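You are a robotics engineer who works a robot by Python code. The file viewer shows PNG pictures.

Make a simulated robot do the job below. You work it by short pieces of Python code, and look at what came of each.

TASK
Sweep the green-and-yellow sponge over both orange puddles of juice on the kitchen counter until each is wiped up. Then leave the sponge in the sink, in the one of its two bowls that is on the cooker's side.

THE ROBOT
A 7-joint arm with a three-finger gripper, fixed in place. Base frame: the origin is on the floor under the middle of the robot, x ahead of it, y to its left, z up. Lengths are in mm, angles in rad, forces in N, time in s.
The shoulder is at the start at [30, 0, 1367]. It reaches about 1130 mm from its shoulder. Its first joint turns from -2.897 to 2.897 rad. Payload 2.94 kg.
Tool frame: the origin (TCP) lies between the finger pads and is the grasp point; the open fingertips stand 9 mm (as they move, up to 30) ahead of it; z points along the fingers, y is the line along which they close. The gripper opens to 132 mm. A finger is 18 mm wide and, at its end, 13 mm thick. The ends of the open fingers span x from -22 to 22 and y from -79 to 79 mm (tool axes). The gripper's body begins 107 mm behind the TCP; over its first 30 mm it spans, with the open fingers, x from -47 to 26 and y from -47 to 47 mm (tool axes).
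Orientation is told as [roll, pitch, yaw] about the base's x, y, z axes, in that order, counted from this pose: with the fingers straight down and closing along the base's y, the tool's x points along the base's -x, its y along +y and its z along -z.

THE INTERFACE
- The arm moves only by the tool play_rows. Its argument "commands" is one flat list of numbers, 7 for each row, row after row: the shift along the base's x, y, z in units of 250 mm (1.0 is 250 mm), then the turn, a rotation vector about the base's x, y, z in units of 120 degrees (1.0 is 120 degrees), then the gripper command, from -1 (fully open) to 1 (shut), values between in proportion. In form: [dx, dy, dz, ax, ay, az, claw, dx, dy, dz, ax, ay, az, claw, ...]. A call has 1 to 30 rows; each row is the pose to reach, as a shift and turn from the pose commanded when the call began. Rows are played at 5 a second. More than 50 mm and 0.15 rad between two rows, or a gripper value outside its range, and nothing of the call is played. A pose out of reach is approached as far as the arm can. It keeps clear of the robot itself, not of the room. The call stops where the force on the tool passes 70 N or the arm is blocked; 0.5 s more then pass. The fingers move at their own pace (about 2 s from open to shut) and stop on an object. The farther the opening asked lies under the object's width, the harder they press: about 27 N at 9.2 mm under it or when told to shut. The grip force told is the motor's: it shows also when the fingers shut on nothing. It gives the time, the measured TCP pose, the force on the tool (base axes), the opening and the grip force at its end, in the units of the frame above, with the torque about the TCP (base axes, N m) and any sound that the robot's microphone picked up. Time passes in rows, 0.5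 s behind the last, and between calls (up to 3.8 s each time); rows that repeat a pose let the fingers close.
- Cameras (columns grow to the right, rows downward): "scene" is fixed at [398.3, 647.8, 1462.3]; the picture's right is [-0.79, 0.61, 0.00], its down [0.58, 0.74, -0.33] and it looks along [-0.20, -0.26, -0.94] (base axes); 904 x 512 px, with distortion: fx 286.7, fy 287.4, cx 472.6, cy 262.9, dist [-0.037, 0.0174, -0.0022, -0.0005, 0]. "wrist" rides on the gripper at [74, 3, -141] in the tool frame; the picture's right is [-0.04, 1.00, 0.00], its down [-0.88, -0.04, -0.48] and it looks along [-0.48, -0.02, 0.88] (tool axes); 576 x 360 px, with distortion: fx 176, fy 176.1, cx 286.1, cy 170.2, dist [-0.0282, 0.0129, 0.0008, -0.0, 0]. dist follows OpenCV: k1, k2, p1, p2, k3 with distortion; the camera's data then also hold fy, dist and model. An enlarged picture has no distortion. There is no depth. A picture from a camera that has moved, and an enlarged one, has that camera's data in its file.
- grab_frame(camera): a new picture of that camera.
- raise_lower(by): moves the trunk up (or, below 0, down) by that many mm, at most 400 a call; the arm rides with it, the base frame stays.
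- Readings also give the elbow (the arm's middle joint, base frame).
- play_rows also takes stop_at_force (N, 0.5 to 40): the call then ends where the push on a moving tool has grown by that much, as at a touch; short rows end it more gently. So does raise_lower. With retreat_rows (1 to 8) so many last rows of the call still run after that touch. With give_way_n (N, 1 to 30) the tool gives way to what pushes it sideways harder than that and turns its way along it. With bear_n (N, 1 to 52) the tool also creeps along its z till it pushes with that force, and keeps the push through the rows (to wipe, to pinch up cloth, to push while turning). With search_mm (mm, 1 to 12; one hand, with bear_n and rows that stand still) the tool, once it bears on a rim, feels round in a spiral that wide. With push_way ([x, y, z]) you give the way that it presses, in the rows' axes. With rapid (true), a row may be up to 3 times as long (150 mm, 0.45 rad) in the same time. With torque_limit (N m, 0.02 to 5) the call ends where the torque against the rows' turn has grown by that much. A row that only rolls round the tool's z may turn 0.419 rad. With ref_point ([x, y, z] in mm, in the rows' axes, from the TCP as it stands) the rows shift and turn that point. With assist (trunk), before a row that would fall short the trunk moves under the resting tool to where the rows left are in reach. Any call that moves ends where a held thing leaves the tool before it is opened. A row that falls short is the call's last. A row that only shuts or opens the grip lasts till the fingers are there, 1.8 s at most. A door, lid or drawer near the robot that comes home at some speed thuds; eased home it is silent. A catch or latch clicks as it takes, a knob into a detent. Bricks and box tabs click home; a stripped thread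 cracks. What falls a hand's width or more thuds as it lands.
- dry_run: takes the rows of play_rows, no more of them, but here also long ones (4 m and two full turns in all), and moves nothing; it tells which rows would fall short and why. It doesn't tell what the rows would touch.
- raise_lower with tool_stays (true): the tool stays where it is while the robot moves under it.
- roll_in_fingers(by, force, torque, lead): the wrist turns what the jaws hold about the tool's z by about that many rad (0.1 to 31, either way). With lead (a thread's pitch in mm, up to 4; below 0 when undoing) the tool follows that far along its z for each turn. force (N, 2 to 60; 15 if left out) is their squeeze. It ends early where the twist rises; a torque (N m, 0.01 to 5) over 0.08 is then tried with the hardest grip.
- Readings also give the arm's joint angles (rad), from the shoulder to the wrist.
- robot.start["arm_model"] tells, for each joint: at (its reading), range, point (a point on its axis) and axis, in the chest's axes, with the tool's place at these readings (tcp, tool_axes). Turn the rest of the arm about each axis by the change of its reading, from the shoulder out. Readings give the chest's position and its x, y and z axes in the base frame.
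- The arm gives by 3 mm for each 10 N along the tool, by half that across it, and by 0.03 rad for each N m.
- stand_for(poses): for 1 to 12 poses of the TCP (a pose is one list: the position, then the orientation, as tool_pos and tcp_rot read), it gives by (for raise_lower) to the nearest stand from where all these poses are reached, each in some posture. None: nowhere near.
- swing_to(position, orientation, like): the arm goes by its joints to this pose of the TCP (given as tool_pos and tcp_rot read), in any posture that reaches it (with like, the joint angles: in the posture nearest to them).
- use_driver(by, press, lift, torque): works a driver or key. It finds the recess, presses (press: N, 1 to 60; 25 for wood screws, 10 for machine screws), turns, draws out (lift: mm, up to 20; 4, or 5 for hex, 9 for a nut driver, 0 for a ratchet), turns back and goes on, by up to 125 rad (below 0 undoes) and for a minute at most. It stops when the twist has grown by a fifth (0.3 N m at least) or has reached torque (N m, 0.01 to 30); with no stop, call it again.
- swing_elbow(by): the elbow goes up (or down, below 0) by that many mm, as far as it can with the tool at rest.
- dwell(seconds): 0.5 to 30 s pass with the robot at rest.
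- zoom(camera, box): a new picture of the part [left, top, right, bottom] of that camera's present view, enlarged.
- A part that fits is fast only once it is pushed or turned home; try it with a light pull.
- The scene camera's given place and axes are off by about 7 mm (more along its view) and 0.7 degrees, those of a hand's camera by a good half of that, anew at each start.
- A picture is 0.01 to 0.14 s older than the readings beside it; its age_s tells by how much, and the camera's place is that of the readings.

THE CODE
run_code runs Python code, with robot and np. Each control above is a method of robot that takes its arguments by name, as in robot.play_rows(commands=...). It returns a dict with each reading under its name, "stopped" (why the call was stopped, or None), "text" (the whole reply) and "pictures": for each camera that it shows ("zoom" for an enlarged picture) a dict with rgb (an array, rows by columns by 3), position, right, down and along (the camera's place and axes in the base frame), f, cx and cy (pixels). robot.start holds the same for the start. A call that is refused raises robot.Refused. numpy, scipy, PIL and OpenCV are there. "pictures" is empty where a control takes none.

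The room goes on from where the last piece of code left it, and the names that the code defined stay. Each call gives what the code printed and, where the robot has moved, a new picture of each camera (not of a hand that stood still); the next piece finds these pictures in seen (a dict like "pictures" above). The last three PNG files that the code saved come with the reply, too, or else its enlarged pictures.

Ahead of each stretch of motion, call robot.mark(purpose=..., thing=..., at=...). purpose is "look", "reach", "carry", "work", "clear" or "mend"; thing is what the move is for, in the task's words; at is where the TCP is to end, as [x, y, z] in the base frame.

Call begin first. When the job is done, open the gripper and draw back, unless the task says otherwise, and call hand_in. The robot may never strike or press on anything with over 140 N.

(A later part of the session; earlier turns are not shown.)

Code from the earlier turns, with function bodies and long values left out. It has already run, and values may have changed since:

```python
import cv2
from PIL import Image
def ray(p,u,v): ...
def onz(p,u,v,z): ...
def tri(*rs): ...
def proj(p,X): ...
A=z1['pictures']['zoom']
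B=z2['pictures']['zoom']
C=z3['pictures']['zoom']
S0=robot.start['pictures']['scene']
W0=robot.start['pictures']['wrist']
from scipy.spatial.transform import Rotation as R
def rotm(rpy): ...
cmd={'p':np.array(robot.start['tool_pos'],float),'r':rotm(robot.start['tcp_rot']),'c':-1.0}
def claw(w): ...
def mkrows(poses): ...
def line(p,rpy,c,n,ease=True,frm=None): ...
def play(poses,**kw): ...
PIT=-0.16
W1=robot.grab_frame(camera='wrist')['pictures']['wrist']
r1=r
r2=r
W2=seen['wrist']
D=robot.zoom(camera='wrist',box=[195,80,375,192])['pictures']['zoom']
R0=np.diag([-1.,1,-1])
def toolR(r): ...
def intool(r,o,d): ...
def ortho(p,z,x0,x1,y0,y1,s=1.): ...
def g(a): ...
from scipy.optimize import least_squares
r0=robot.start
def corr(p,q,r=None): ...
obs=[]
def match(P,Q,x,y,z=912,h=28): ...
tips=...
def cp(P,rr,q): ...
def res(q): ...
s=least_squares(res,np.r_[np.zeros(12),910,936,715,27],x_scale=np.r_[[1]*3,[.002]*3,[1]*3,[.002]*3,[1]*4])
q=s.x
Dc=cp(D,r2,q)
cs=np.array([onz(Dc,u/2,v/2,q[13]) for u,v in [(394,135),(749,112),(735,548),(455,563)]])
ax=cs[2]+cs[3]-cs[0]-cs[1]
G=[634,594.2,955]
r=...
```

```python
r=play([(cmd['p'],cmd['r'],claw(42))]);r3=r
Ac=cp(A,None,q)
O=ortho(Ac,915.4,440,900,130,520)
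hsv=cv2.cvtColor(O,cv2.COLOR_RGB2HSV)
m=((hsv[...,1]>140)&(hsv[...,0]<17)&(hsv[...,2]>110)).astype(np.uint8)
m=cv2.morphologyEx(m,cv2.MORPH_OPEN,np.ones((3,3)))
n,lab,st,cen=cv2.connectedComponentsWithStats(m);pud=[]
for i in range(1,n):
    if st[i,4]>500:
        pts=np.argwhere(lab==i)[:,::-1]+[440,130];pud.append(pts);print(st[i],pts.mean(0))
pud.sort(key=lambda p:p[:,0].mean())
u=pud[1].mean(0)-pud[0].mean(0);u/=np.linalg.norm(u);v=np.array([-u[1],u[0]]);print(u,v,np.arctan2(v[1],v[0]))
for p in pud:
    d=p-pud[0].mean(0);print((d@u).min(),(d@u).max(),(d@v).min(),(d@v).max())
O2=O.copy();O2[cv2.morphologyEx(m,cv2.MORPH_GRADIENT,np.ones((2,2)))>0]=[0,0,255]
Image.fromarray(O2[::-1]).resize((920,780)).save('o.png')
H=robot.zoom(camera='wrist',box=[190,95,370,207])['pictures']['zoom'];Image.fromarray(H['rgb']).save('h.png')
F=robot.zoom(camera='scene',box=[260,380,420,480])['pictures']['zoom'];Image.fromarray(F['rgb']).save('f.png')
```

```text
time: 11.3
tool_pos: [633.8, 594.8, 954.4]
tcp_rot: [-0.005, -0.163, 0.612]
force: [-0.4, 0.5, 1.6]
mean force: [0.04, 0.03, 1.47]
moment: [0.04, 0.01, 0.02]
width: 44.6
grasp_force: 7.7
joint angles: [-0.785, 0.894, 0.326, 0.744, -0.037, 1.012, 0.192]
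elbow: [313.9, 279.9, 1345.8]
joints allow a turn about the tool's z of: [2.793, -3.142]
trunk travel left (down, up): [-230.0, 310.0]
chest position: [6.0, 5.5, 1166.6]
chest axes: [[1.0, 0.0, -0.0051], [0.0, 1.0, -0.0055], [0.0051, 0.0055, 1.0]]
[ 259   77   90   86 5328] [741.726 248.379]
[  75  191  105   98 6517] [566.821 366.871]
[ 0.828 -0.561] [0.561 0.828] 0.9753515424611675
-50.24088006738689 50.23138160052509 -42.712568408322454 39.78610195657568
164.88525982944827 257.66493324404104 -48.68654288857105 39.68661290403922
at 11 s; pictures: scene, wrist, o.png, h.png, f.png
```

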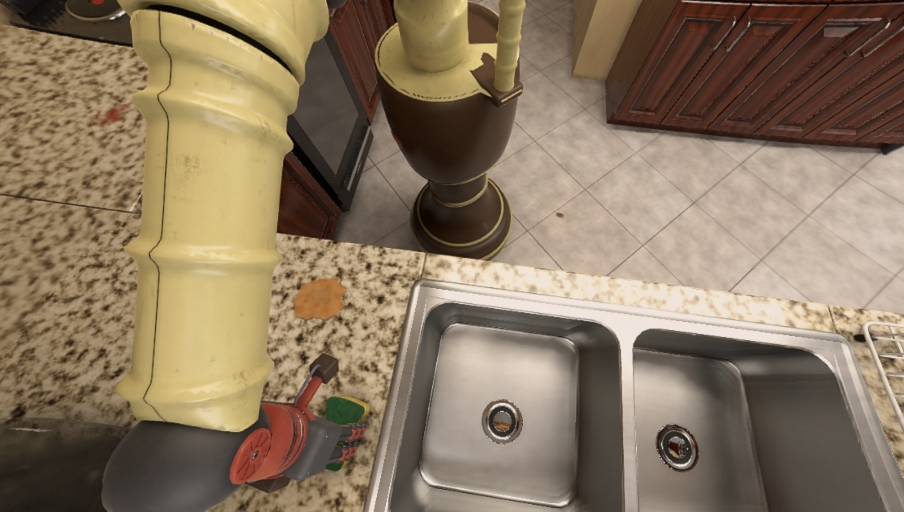

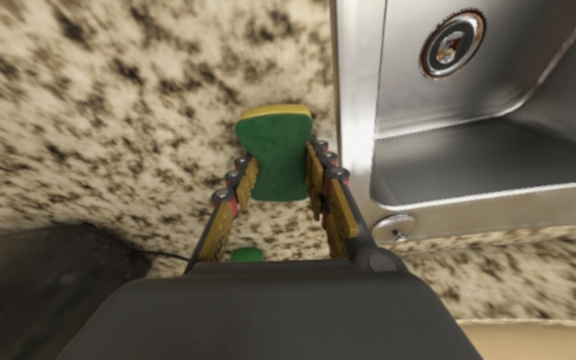

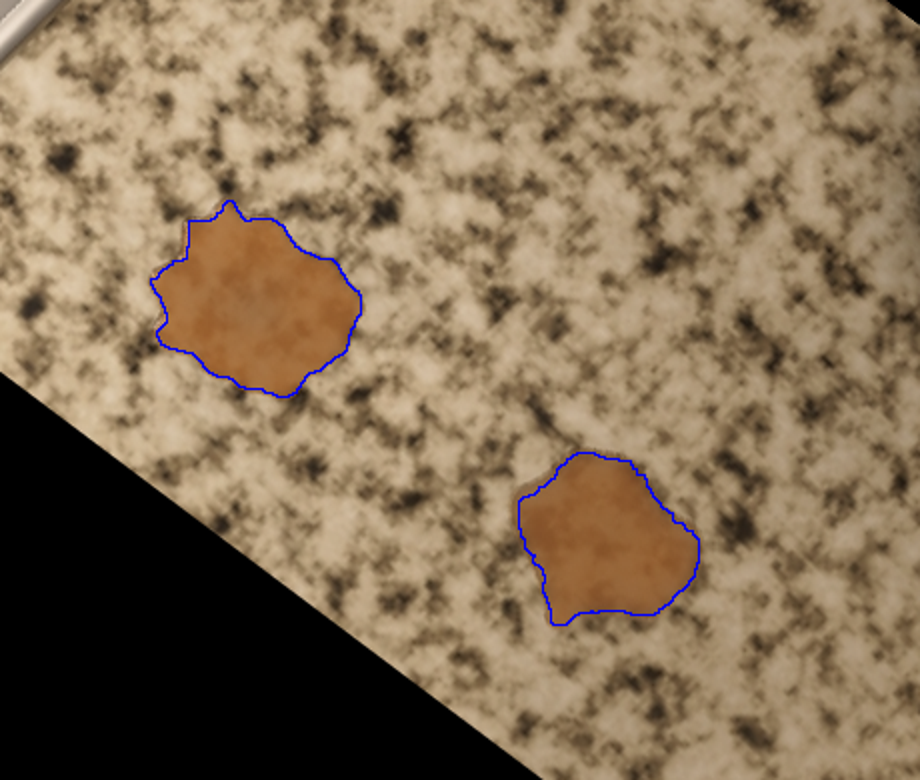

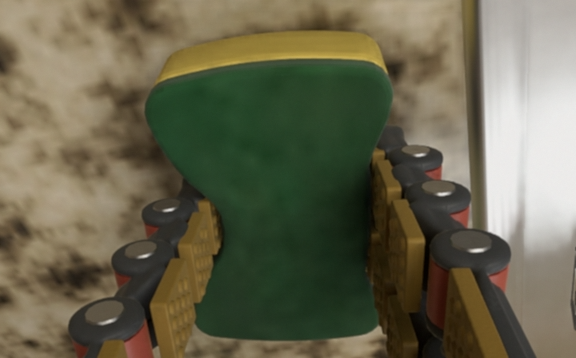

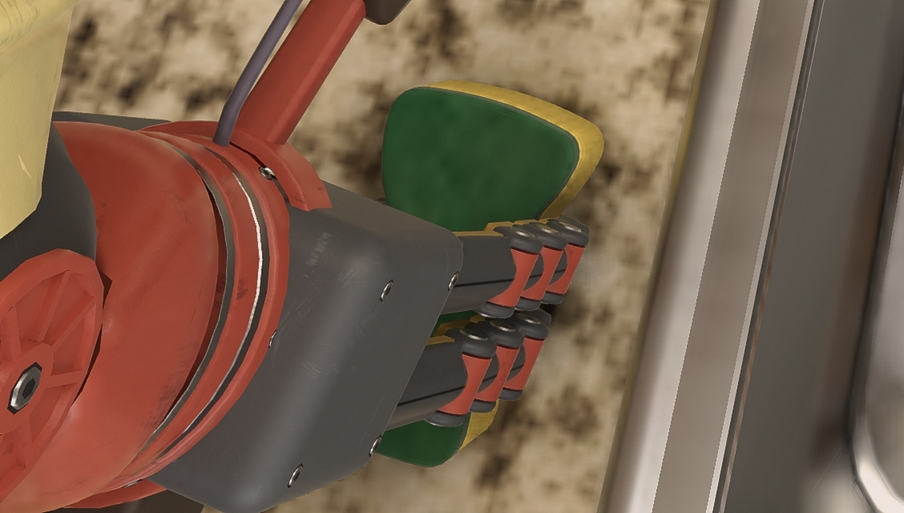

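```python
def arc(p1,rpy,n,h0,h1):
    p0=cmd['p'].copy();p1=np.array(p1,float);r0_=cmd['r'];dv=(rotm(rpy)*r0_.inv()).as_rotvec()
    a=p0+[0,0,h0];b=p1+[0,0,h1]
    t=np.linspace(0,1,400)[:,None];P=(1-t)**3*p0+3*(1-t)**2*t*a+3*(1-t)*t**2*b+t**3*p1
    L=np.r_[0,np.cumsum(np.linalg.norm(np.diff(P,axis=0),axis=1))];out=[]
    for i in range(1,n+1):
        s=.5-.5*np.cos(np.pi*i/n);k=min(np.searchsorted(L,s*L[-1]),399);tt=t[k,0]
        out.append((P[k],R.from_rotvec(dv*(3*tt**2-2*tt**3))*r0_,cmd['c']))
    return out
c0=pud[0].mean(0);YAW=.975
def UV(a,b,z): return np.r_[c0+a*u+(b-3)*v,z]
st_=UV(-72,6,954.5)
robot.mark(purpose='carry',thing='green-and-yellow sponge',at=[float(x) for x in st_])
r=play(arc(st_,[0,PIT,YAW],13,55,55))
```

```text
time: 14.3
tool_pos: [507.6, 407.0, 955.5]
tcp_rot: [0.001, -0.163, 0.98]
force: [0.8, -0.2, 1.5]
moment: [0.0, 0.0, -0.02]
width: 44.6
grasp_force: 7.8
joint angles: [-0.684, 0.251, 0.672, 1.435, 0.084, 0.623, -0.361]
elbow: [230.5, 163.3, 1488.9]
joints allow a turn about the tool's z of: [3.316, -2.618]
trunk travel left (down, up): [-230.0, 310.0]
chest position: [4.9, 3.6, 1167.3]
chest axes: [[1.0, 0.0, -0.0038], [0.0, 1.0, -0.0037], [0.0038, 0.0037, 1.0]]
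at 14 s; pictures: scene, wrist
```

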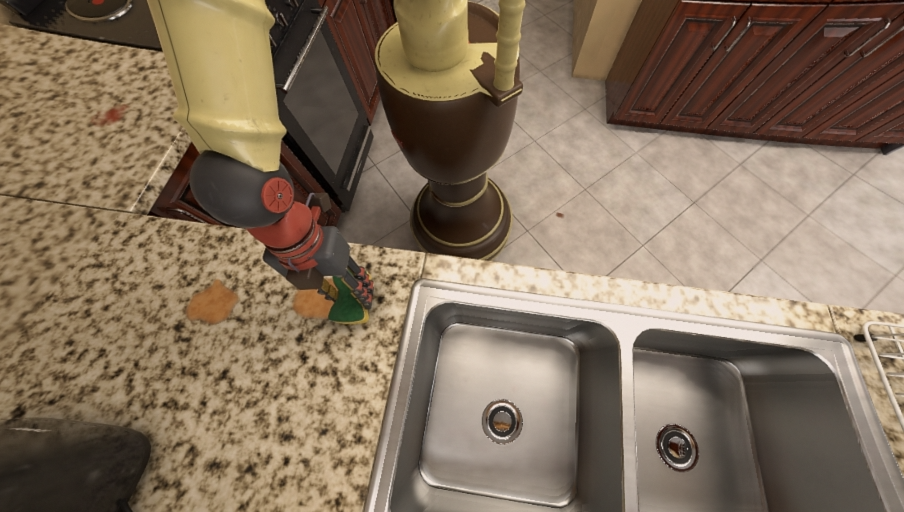

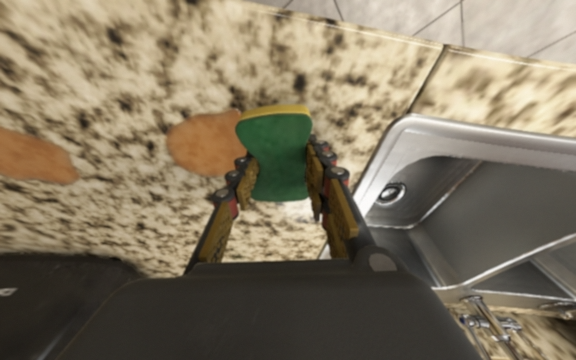

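```python
def sweep(pts,n,bear=5):
    z=cmd['p'][2];P=np.array([cmd['p']]+[UV(a,b,z) for a,b in pts])
    L=np.r_[0,np.cumsum(np.linalg.norm(np.diff(P,axis=0),axis=1))]
    w=np.ones(n);w[:3]=[.15,.45,.8];w[-2:]=[.7,.3];s=np.cumsum(w)/w.sum()*L[-1]
    poses=[(np.array([np.interp(x,L,P[:,k]) for k in range(3)]),rotm([0,PIT,YAW]),cmd['c']) for x in s]
    robot.mark(purpose='work',thing='orange puddles of juice',at=[float(x) for x in P[-1]])
    return play(poses,bear_n=bear,push_way=[0,0,-1])
r=sweep([(60,4),(282,2)],28)
Z=robot.zoom(camera='scene',box=[150,240,390,376])
```

```text
time: 20.3
tool_pos: [799.7, 206.9, 953.2]
tcp_rot: [0.007, -0.164, 0.979]
force: [-2.4, 2.8, 4.6]
moment: [0.09, 0.08, -0.01]
width: 44.6
grasp_force: 8.6
joint angles: [-0.222, 0.75, 0.417, 0.895, 0.145, 0.962, -0.834]
elbow: [393.9, 79.2, 1382.5]
joints allow a turn about the tool's z of: [3.84, -2.094]
trunk travel left (down, up): [-230.0, 310.0]
chest position: [6.4, 3.2, 1167.2]
chest axes: [[1.0, 0.0001, -0.0055], [-0.0001, 1.0, -0.0024], [0.0055, 0.0024, 1.0]]
at 20 s; pictures: scene, wrist, 069_zoom.png
```

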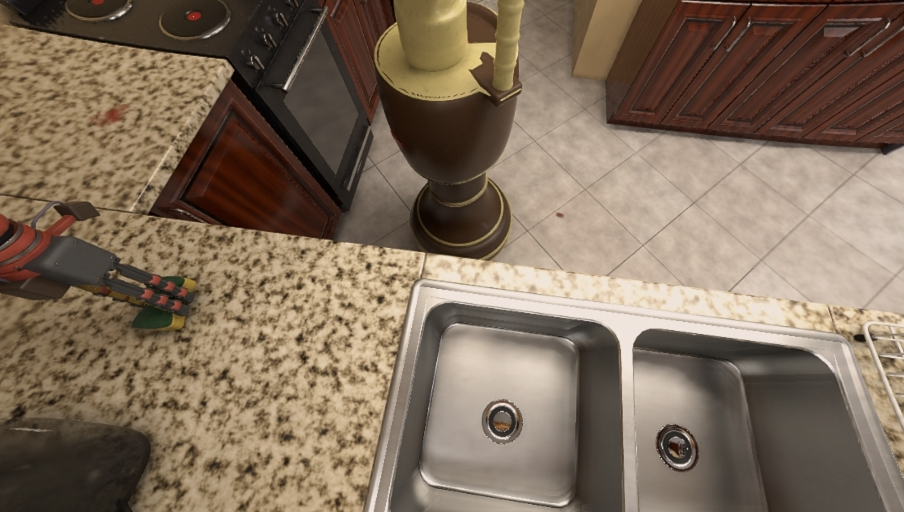

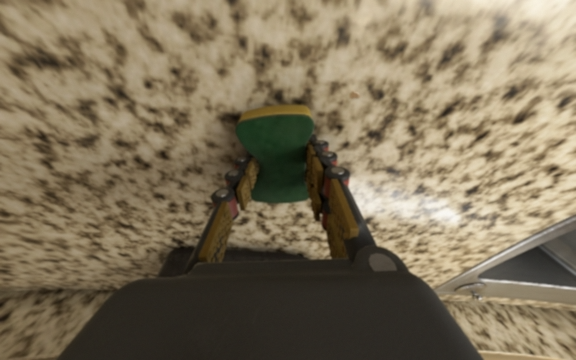

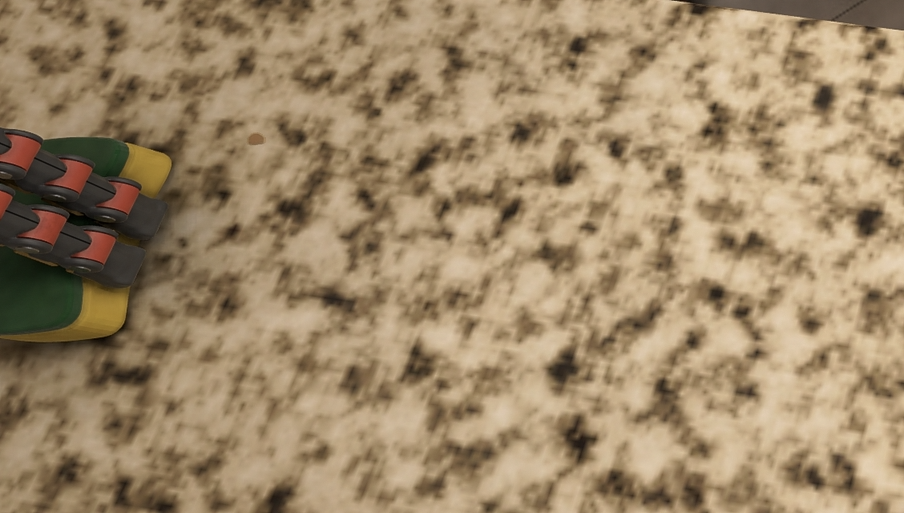

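```python
Zc=cp(Z['pictures']['zoom'],None,q)
X=onz(Zc,256,139,915.4);print(X,(X[:2]-c0)@u,(X[:2]-c0)@v)
def check(name):
    ims=[]
    for box,p in (([280,265,365,335],pud[0]),([170,268,255,338],pud[1])):
        P=cp(robot.zoom(camera='scene',box=box)['pictures']['zoom'],None,q);x,y=np.round(p.mean(0))
        ims.append(np.vstack([ortho(Q,915.4,x-75,x+75,y-75,y+75,.3)[::-1][:500,:500] for Q in (Ac,P)]))
    Image.fromarray(np.hstack(ims)).save(name)
check('chk.png')
Sc=cp(S0,None,q)
for px in [(445,326),(578,342),(573,503),(421,480),(502,421)]: print('bowl floor',onz(Sc,*px,750))
for px in [(430,303),(620,325),(622,505),(392,505)]: print('bowl rim',onz(Sc,*px,918))
Image.fromarray(W0['rgb']).resize((1152,720),Image.BICUBIC).save('w0.png')
```

```text
[712.528 202.984 915.4  ] 212.5515008136826 -53.95895868850929
bowl floor [399.381 529.289 750.   ]
bowl floor [165.538 753.854 750.   ]
bowl floor [397.149 982.316 750.   ]
bowl floor [624.123 761.06  750.   ]
bowl floor [418.592 775.925 750.   ]
bowl rim [398.062 504.208 918.   ]
bowl rim [136.607 754.41  918.   ]
bowl rim [338.987 951.136 918.   ]
bowl rim [626.33  734.555 918.   ]
at 20 s; pictures: chk.png, w0.png
```

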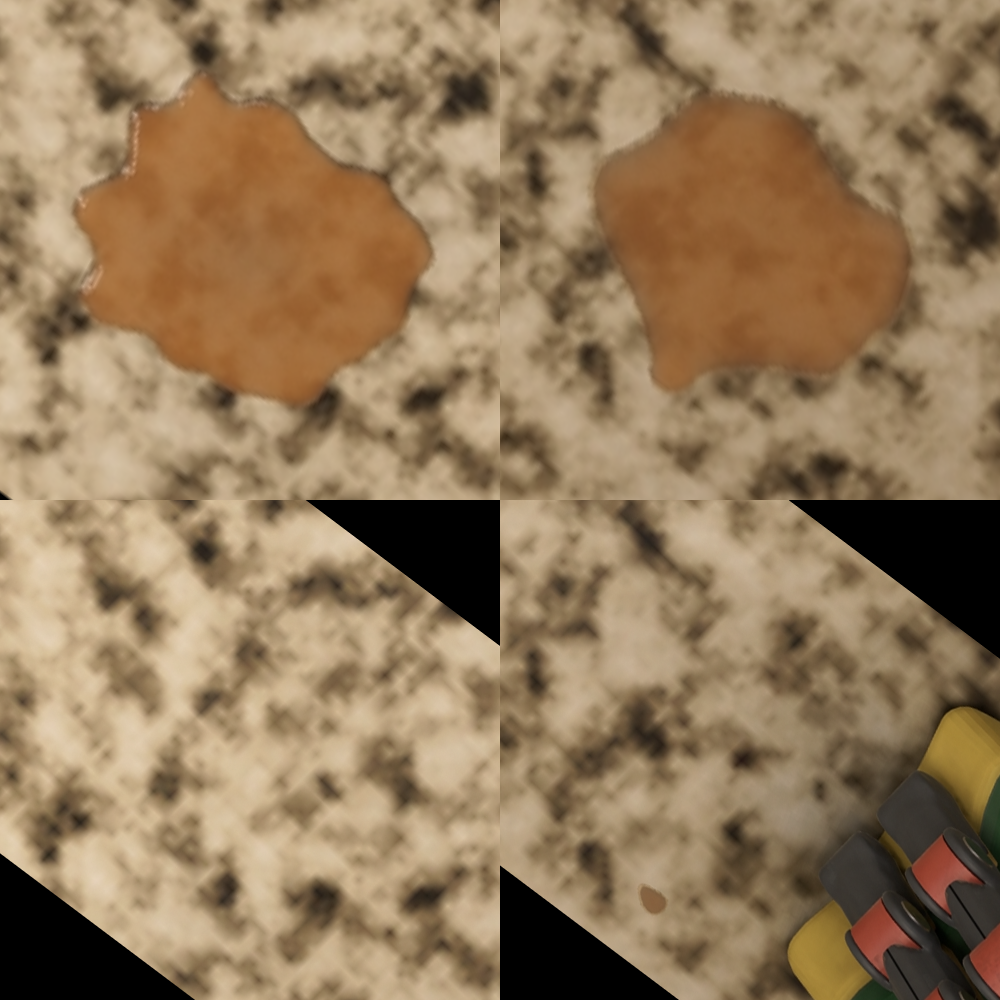

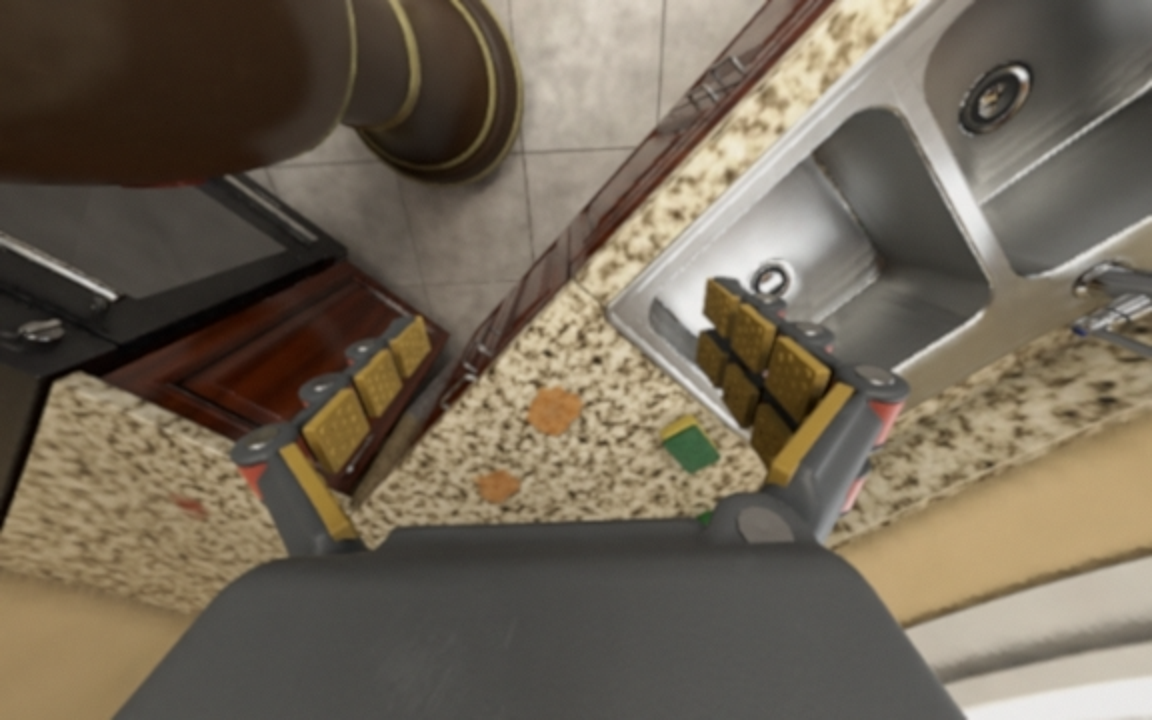

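```python
r=sweep([(262,-18),(232,-30),(150,-30)],12)
check('chk.png')
```

```text
time: 23.1
tool_pos: [674.3, 253.8, 953.1]
tcp_rot: [-0.012, -0.154, 0.973]
force: [2.4, -1.2, 5.5]
moment: [-0.09, 0.01, 0.01]
width: 44.0
grasp_force: 7.3
joint angles: [-0.344, 0.426, 0.592, 1.244, 0.119, 0.744, -0.71]
elbow: [319.1, 104.2, 1454.5]
joints allow a turn about the tool's z of: [3.665, -2.269]
trunk travel left (down, up): [-230.0, 310.0]
chest position: [5.4, 3.1, 1167.2]
chest axes: [[1.0, -0.0001, -0.005], [0.0001, 1.0, -0.0022], [0.005, 0.0022, 1.0]]
at 23 s; pictures: scene, wrist, chk.png
```

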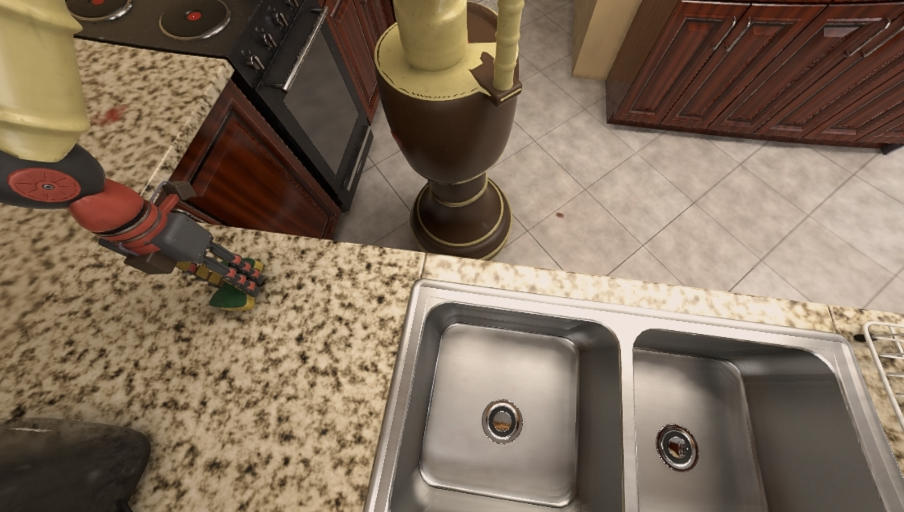

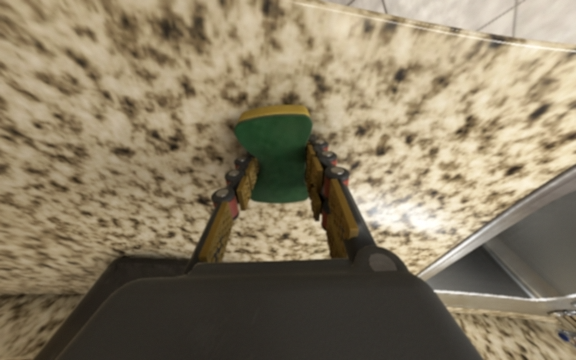

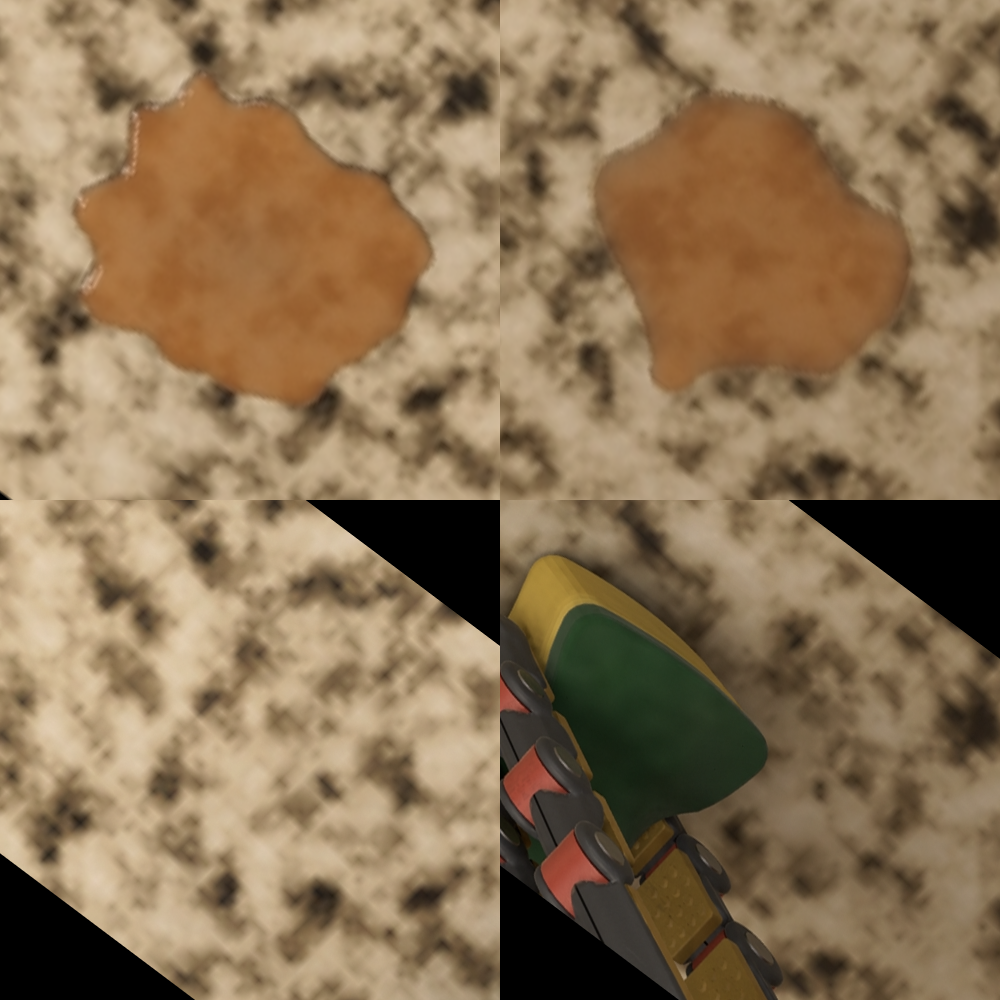

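```python
print(proj(cp(seen['wrist'],r,q),X))
robot.zoom(camera='wrist',box=[120,90,280,190])
T=np.array([352,715.])
ps=arc([*T,1010],[0,PIT,1.0],6,80,0)
for zz in (850,800,780,770): ps.append((np.r_[T,zz],ps[-1][1],cmd['c']))
print(robot.dry_run(commands=mkrows(ps))['text'])
# clearances in the bowl
e1=np.array([.716,.698]);e2=np.array([-.698,.716]);o=np.array([399.4,529.3])
M=rotm([0,PIT,1.0]).as_matrix()@R0
for nm,t in (('tcp',[0,0,0]),('cam',[74,3,-141]),('wrist',[0,0,-268])):
    P=np.r_[T,790]+M@t;print(nm,P,(P[:2]-o)@e1,(P[:2]-o)@e2,np.linalg.norm(P-[33,0,1167]))
```

```text
[222.572 134.067]
every row is in reach
tcp [352. 715. 790.] 95.68020000000004 166.0464 868.9735323932484
cam [297.867 636.245 917.409] 1.9495038454307196 147.4427068614231 732.9782179925835
wrist [ 328.931  679.071 1054.577] 54.084373872324065 156.4240465193635 749.2342227690027
at 23 s; pictures: scene, wrist, 077_zoom.png
```

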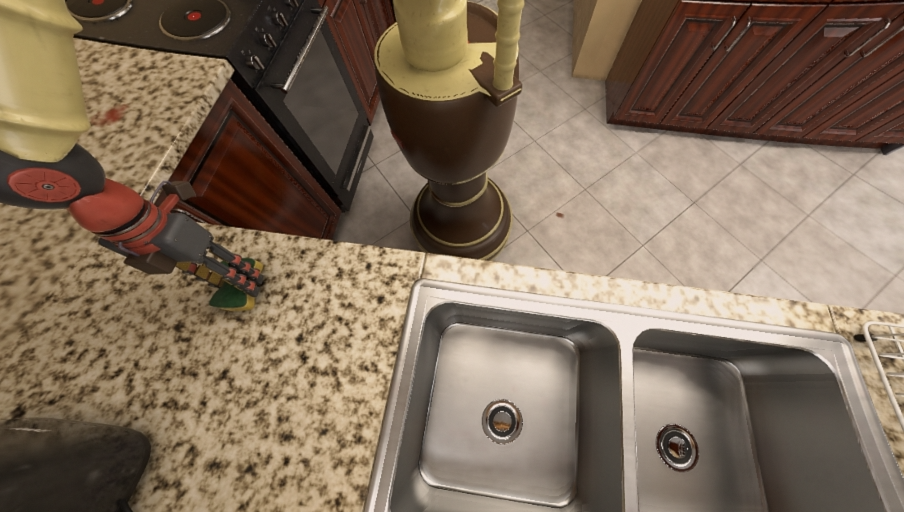

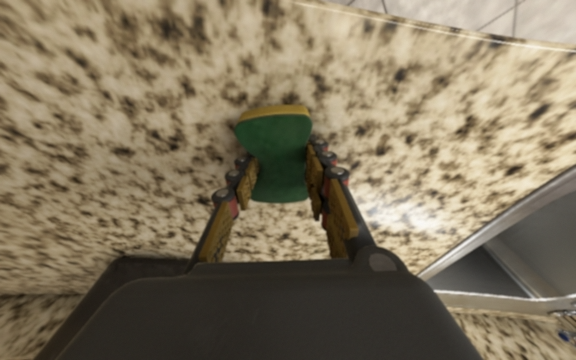

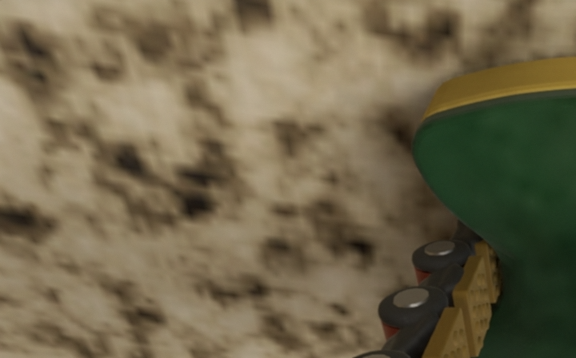

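```python
T=o+138*e1+108*e2;YS=.8
p0=cmd['p'].copy();p1=np.r_[T,975];a=p0+[0,0,90];b=p1+[0,0,150]
t=np.linspace(0,1,400)[:,None];P=(1-t)**3*p0+3*(1-t)**2*t*a+3*(1-t)*t**2*b+t**3*p1
P=np.vstack([P,np.linspace(p1,np.r_[T,822],150)[1:]]);tt=np.r_[t[:,0],np.ones(149)]
L=np.r_[0,np.cumsum(np.linalg.norm(np.diff(P,axis=0),axis=1))]
w=np.r_[.2,.5,.8,np.ones(12),.9,.8,.75,.7,.6,.5,.35,.15];ss=np.cumsum(w)/w.sum()*L[-1]
dv=(rotm([0,PIT,YS])*cmd['r'].inv()).as_rotvec();ps=[]
for x in ss:
    k=min(np.searchsorted(L,x),len(L)-1);ps.append((P[k],R.from_rotvec(dv*(3*tt[k]**2-2*tt[k]**3))*cmd['r'],cmd['c']))
ok=True
for p,_,_ in ps:
    a1,a2=(p[:2]-o)@e1,(p[:2]-o)@e2;print(round(a1),round(a2),round(p[2]),end=' | ')
    if -130<a2<50 and p[2]<1000: ok=False
d=robot.dry_run(commands=mkrows(ps))['text'];print(ok,d)
if ok and 'every row' in d:
    robot.mark(purpose='carry',thing='green-and-yellow sponge',at=[float(T[0]),float(T[1]),790.])
    r=play(ps)
    check('chk.png')
```

```text
5 -388 961 | 8 -377 978 | 15 -352 997 | 24 -317 1014 | 34 -280 1027 | 44 -242 1037 | 55 -203 1045 | 65 -164 1051 | 75 -127 1055 | 85 -88 1058 | 96 -48 1058 | 106 -9 1055 | 117 29 1048 | 127 65 1035 | 135 97 1010 | 138 108 977 | 138 108 944 | 138 108 914 | 138 108 886 | 138 108 862 | 138 108 842 | 138 108 827 | 138 108 822 | True every row is in reach
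time: 28.7
tool_pos: [421.6, 703.7, 821.3]
tcp_rot: [0.004, -0.164, 0.802]
force: [-0.9, -0.9, 0.2]
moment: [-0.02, 0.02, 0.0]
width: 44.6
grasp_force: 7.1
joint angles: [-1.079, 0.902, 0.459, 0.871, -0.063, 0.742, 0.319]
elbow: [219.4, 353.5, 1311.0]
joints allow a turn about the tool's z of: [2.618, -3.316]
trunk travel left (down, up): [-230.0, 310.0]
chest position: [4.7, 7.3, 1168.3]
chest axes: [[1.0, 0.0, -0.0036], [0.0, 1.0, -0.0066], [0.0036, 0.0066, 1.0]]
at 29 s; pictures: scene, wrist, chk.png
```

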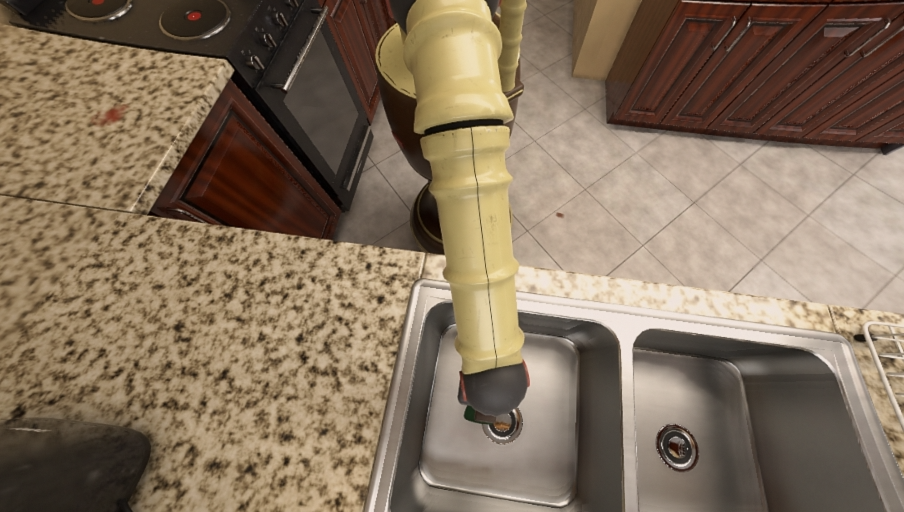

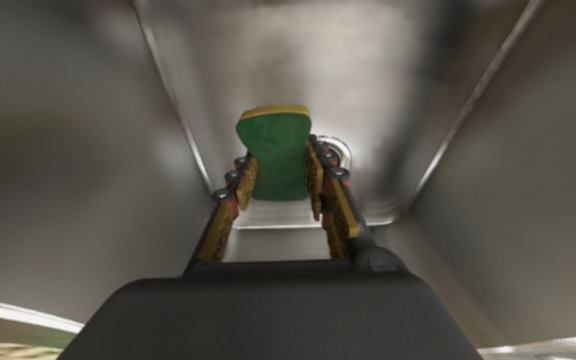

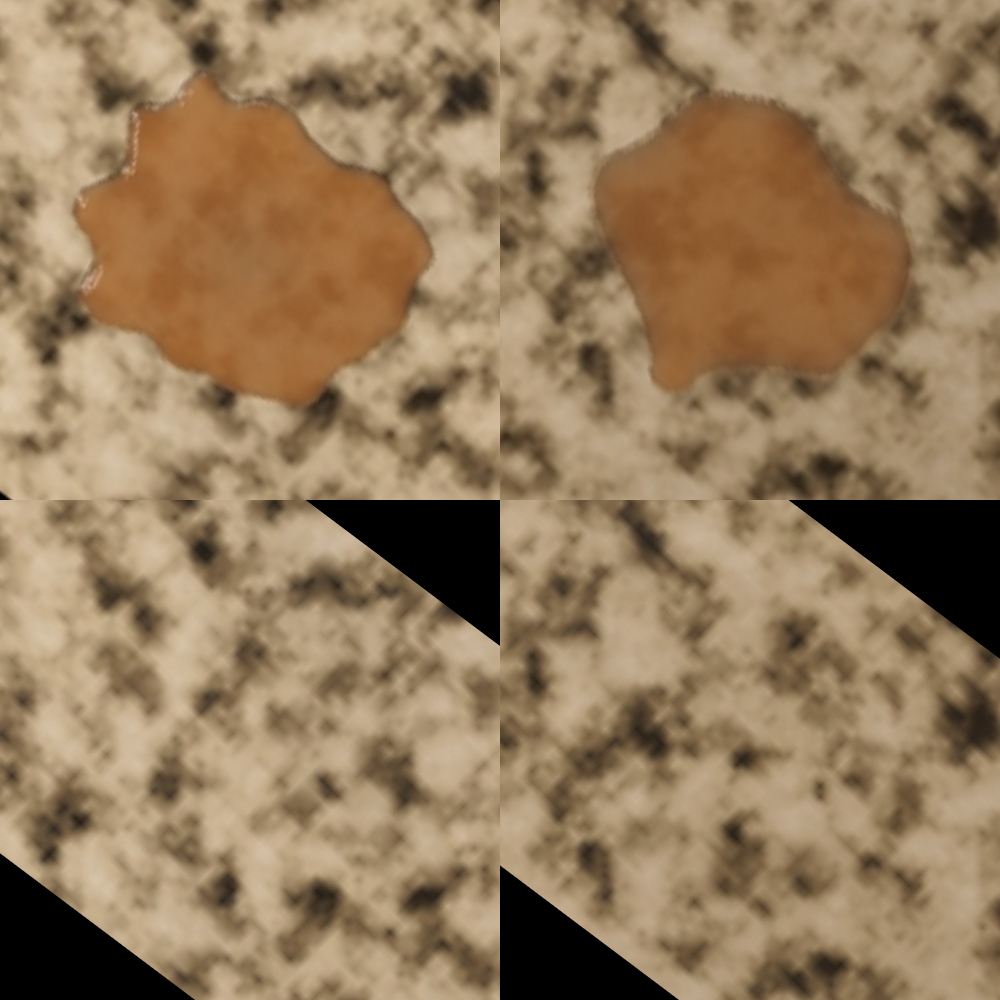

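```python
r=play(line([*T,778],[0,PIT,YS],cmd['c'],15,ease=False),stop_at_force=2.5)
```

```text
time: 32.2
tool_pos: [420.0, 703.3, 784.2]
tcp_rot: [0.004, -0.166, 0.802]
force: [0.7, 0.7, 1.0]
moment: [-0.01, -0.02, -0.01]
width: 44.6
grasp_force: 7.8
joint angles: [-1.077, 0.963, 0.461, 0.841, -0.065, 0.71, 0.323]
elbow: [224.8, 358.0, 1286.7]
joints allow a turn about the tool's z of: [2.618, -3.316]
trunk travel left (down, up): [-232.0, 308.0]
chest position: [4.6, 7.2, 1168.3]
chest axes: [[1.0, 0.0, -0.0035], [0.0, 1.0, -0.0065], [0.0035, 0.0065, 1.0]]
stopped in row 15: the force on the tool changed by as much as was asked; the commanded pose now lies on the row's line, as far along as the tool got
at 32 s; pictures: scene, wrist
```

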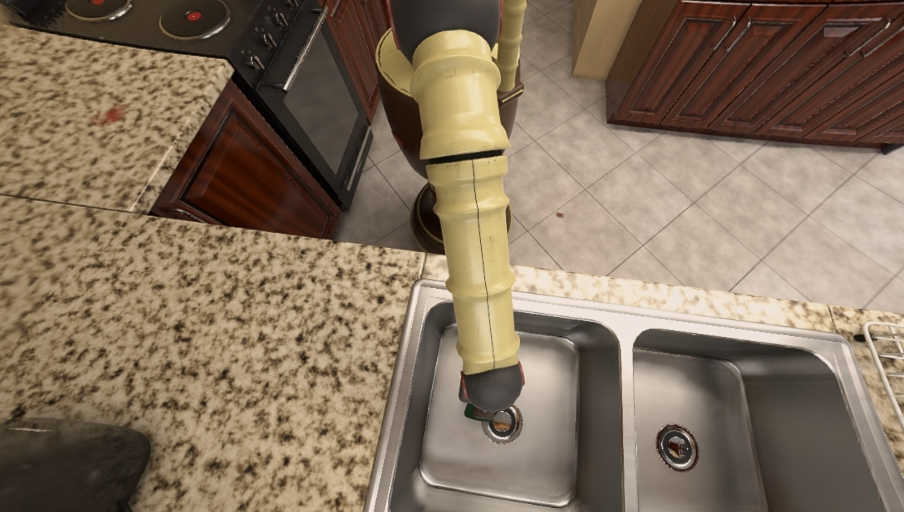

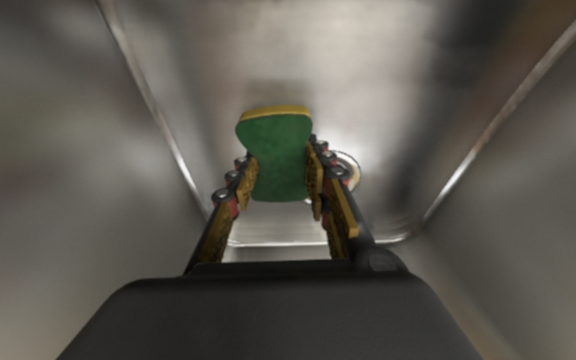

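```python
END=[345.,600.,1080.]
robot.mark(purpose='clear',thing='green-and-yellow sponge',at=END)
r=play([(cmd['p'],cmd['r'],claw(88))])
if r['width']>80:
    p0=cmd['p'].copy();a=np.r_[p0[:2],940];b=np.r_[p0[:2],1040];e=np.array(END)
    t=np.linspace(0,1,200)[:,None];P=np.vstack([np.linspace(p0,a,150)[:-1],(1-t)**2*a+2*t*(1-t)*b+t**2*e])
    L=np.r_[0,np.cumsum(np.linalg.norm(np.diff(P,axis=0),axis=1))];ps=[]
    for i in range(1,15):
        s=.5-.5*np.cos(np.pi*i/14);k=min(np.searchsorted(L,s*L[-1]),len(L)-1)
        ps.append((P[k],cmd['r'],max(-1,claw(88+44*np.clip((s-.3)/.5,0,1)))))
    r=play(ps)
    robot.zoom(camera='wrist',box=[170,100,410,270]);robot.zoom(camera='scene',box=[130,220,640,512])
```

```text
time: 33.3
tool_pos: [421.7, 704.0, 783.4]
tcp_rot: [0.004, -0.166, 0.802]
force: [-0.2, -0.9, 0.2]
mean force: [-0.24, -0.16, 0.5]
moment: [-0.04, 0.02, -0.03]
width: 87.7
grasp_force: 0.0
joint angles: [-1.077, 0.962, 0.463, 0.841, -0.065, 0.707, 0.323]
elbow: [227.6, 359.8, 1286.7]
joints allow a turn about the tool's z of: [2.618, -3.316]
trunk travel left (down, up): [-232.0, 308.0]
chest position: [4.8, 7.4, 1168.3]
chest axes: [[1.0, 0.0, -0.0036], [0.0, 1.0, -0.0067], [0.0036, 0.0067, 1.0]]
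time: 36.5
tool_pos: [346.2, 601.4, 1078.8]
tcp_rot: [0.007, -0.168, 0.802]
force: [-0.4, 0.2, 0.2]
moment: [0.01, 0.02, 0.0]
width: 131.9
grasp_force: 0.0
joint angles: [-1.103, 0.283, 0.49, 1.309, -0.054, 0.892, 0.33]
elbow: [141.0, 221.0, 1513.7]
joints allow a turn about the tool's z of: [2.618, -3.316]
trunk travel left (down, up): [-232.0, 308.0]
chest position: [3.6, 6.2, 1167.0]
chest axes: [[1.0, 0.0, -0.0027], [0.0, 1.0, -0.0051], [0.0027, 0.0051, 1.0]]
at 37 s; pictures: scene, wrist, 089_zoom.png, 090_zoom.png
```

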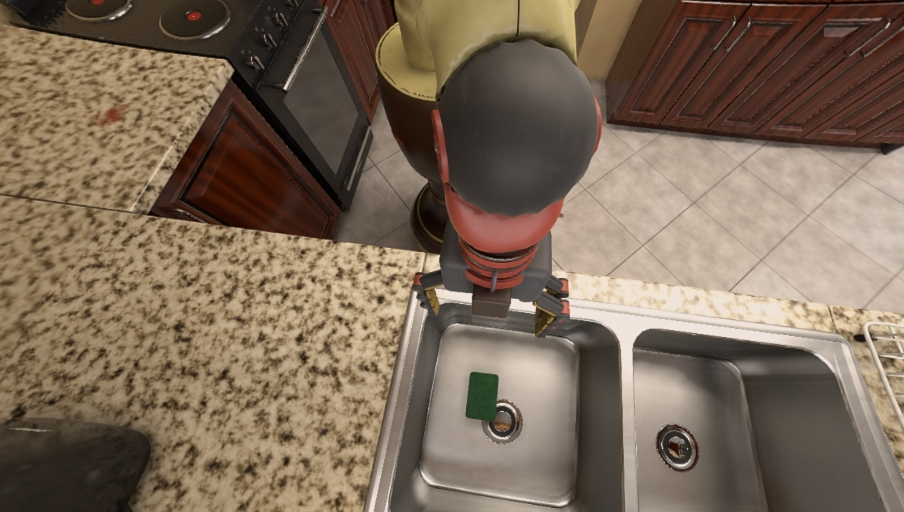

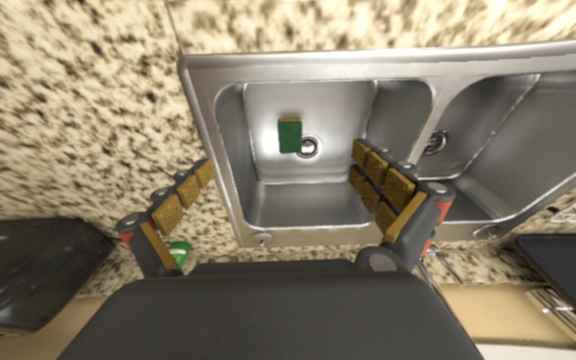

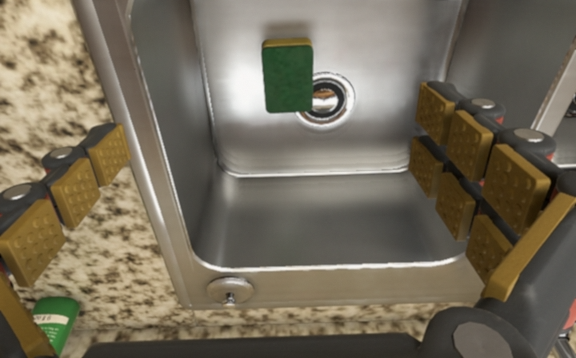

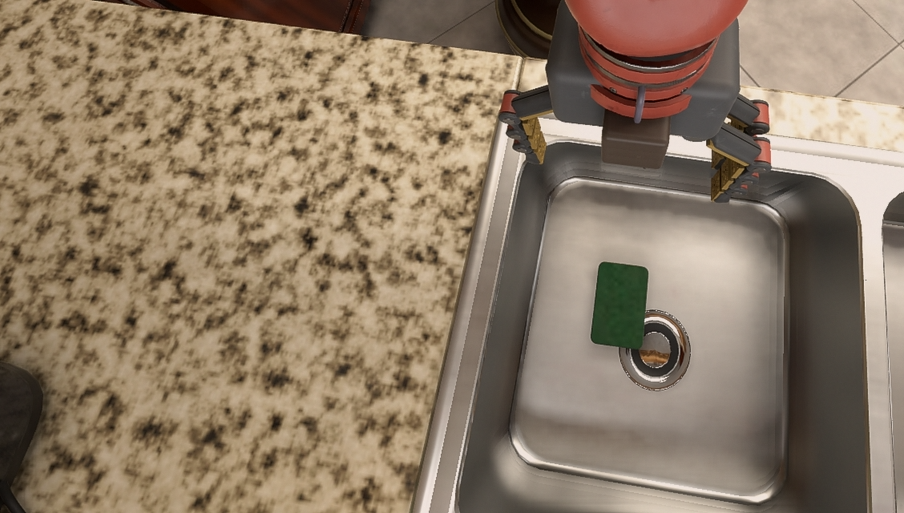

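Request:
hand_in()

```text
Handed in.
```

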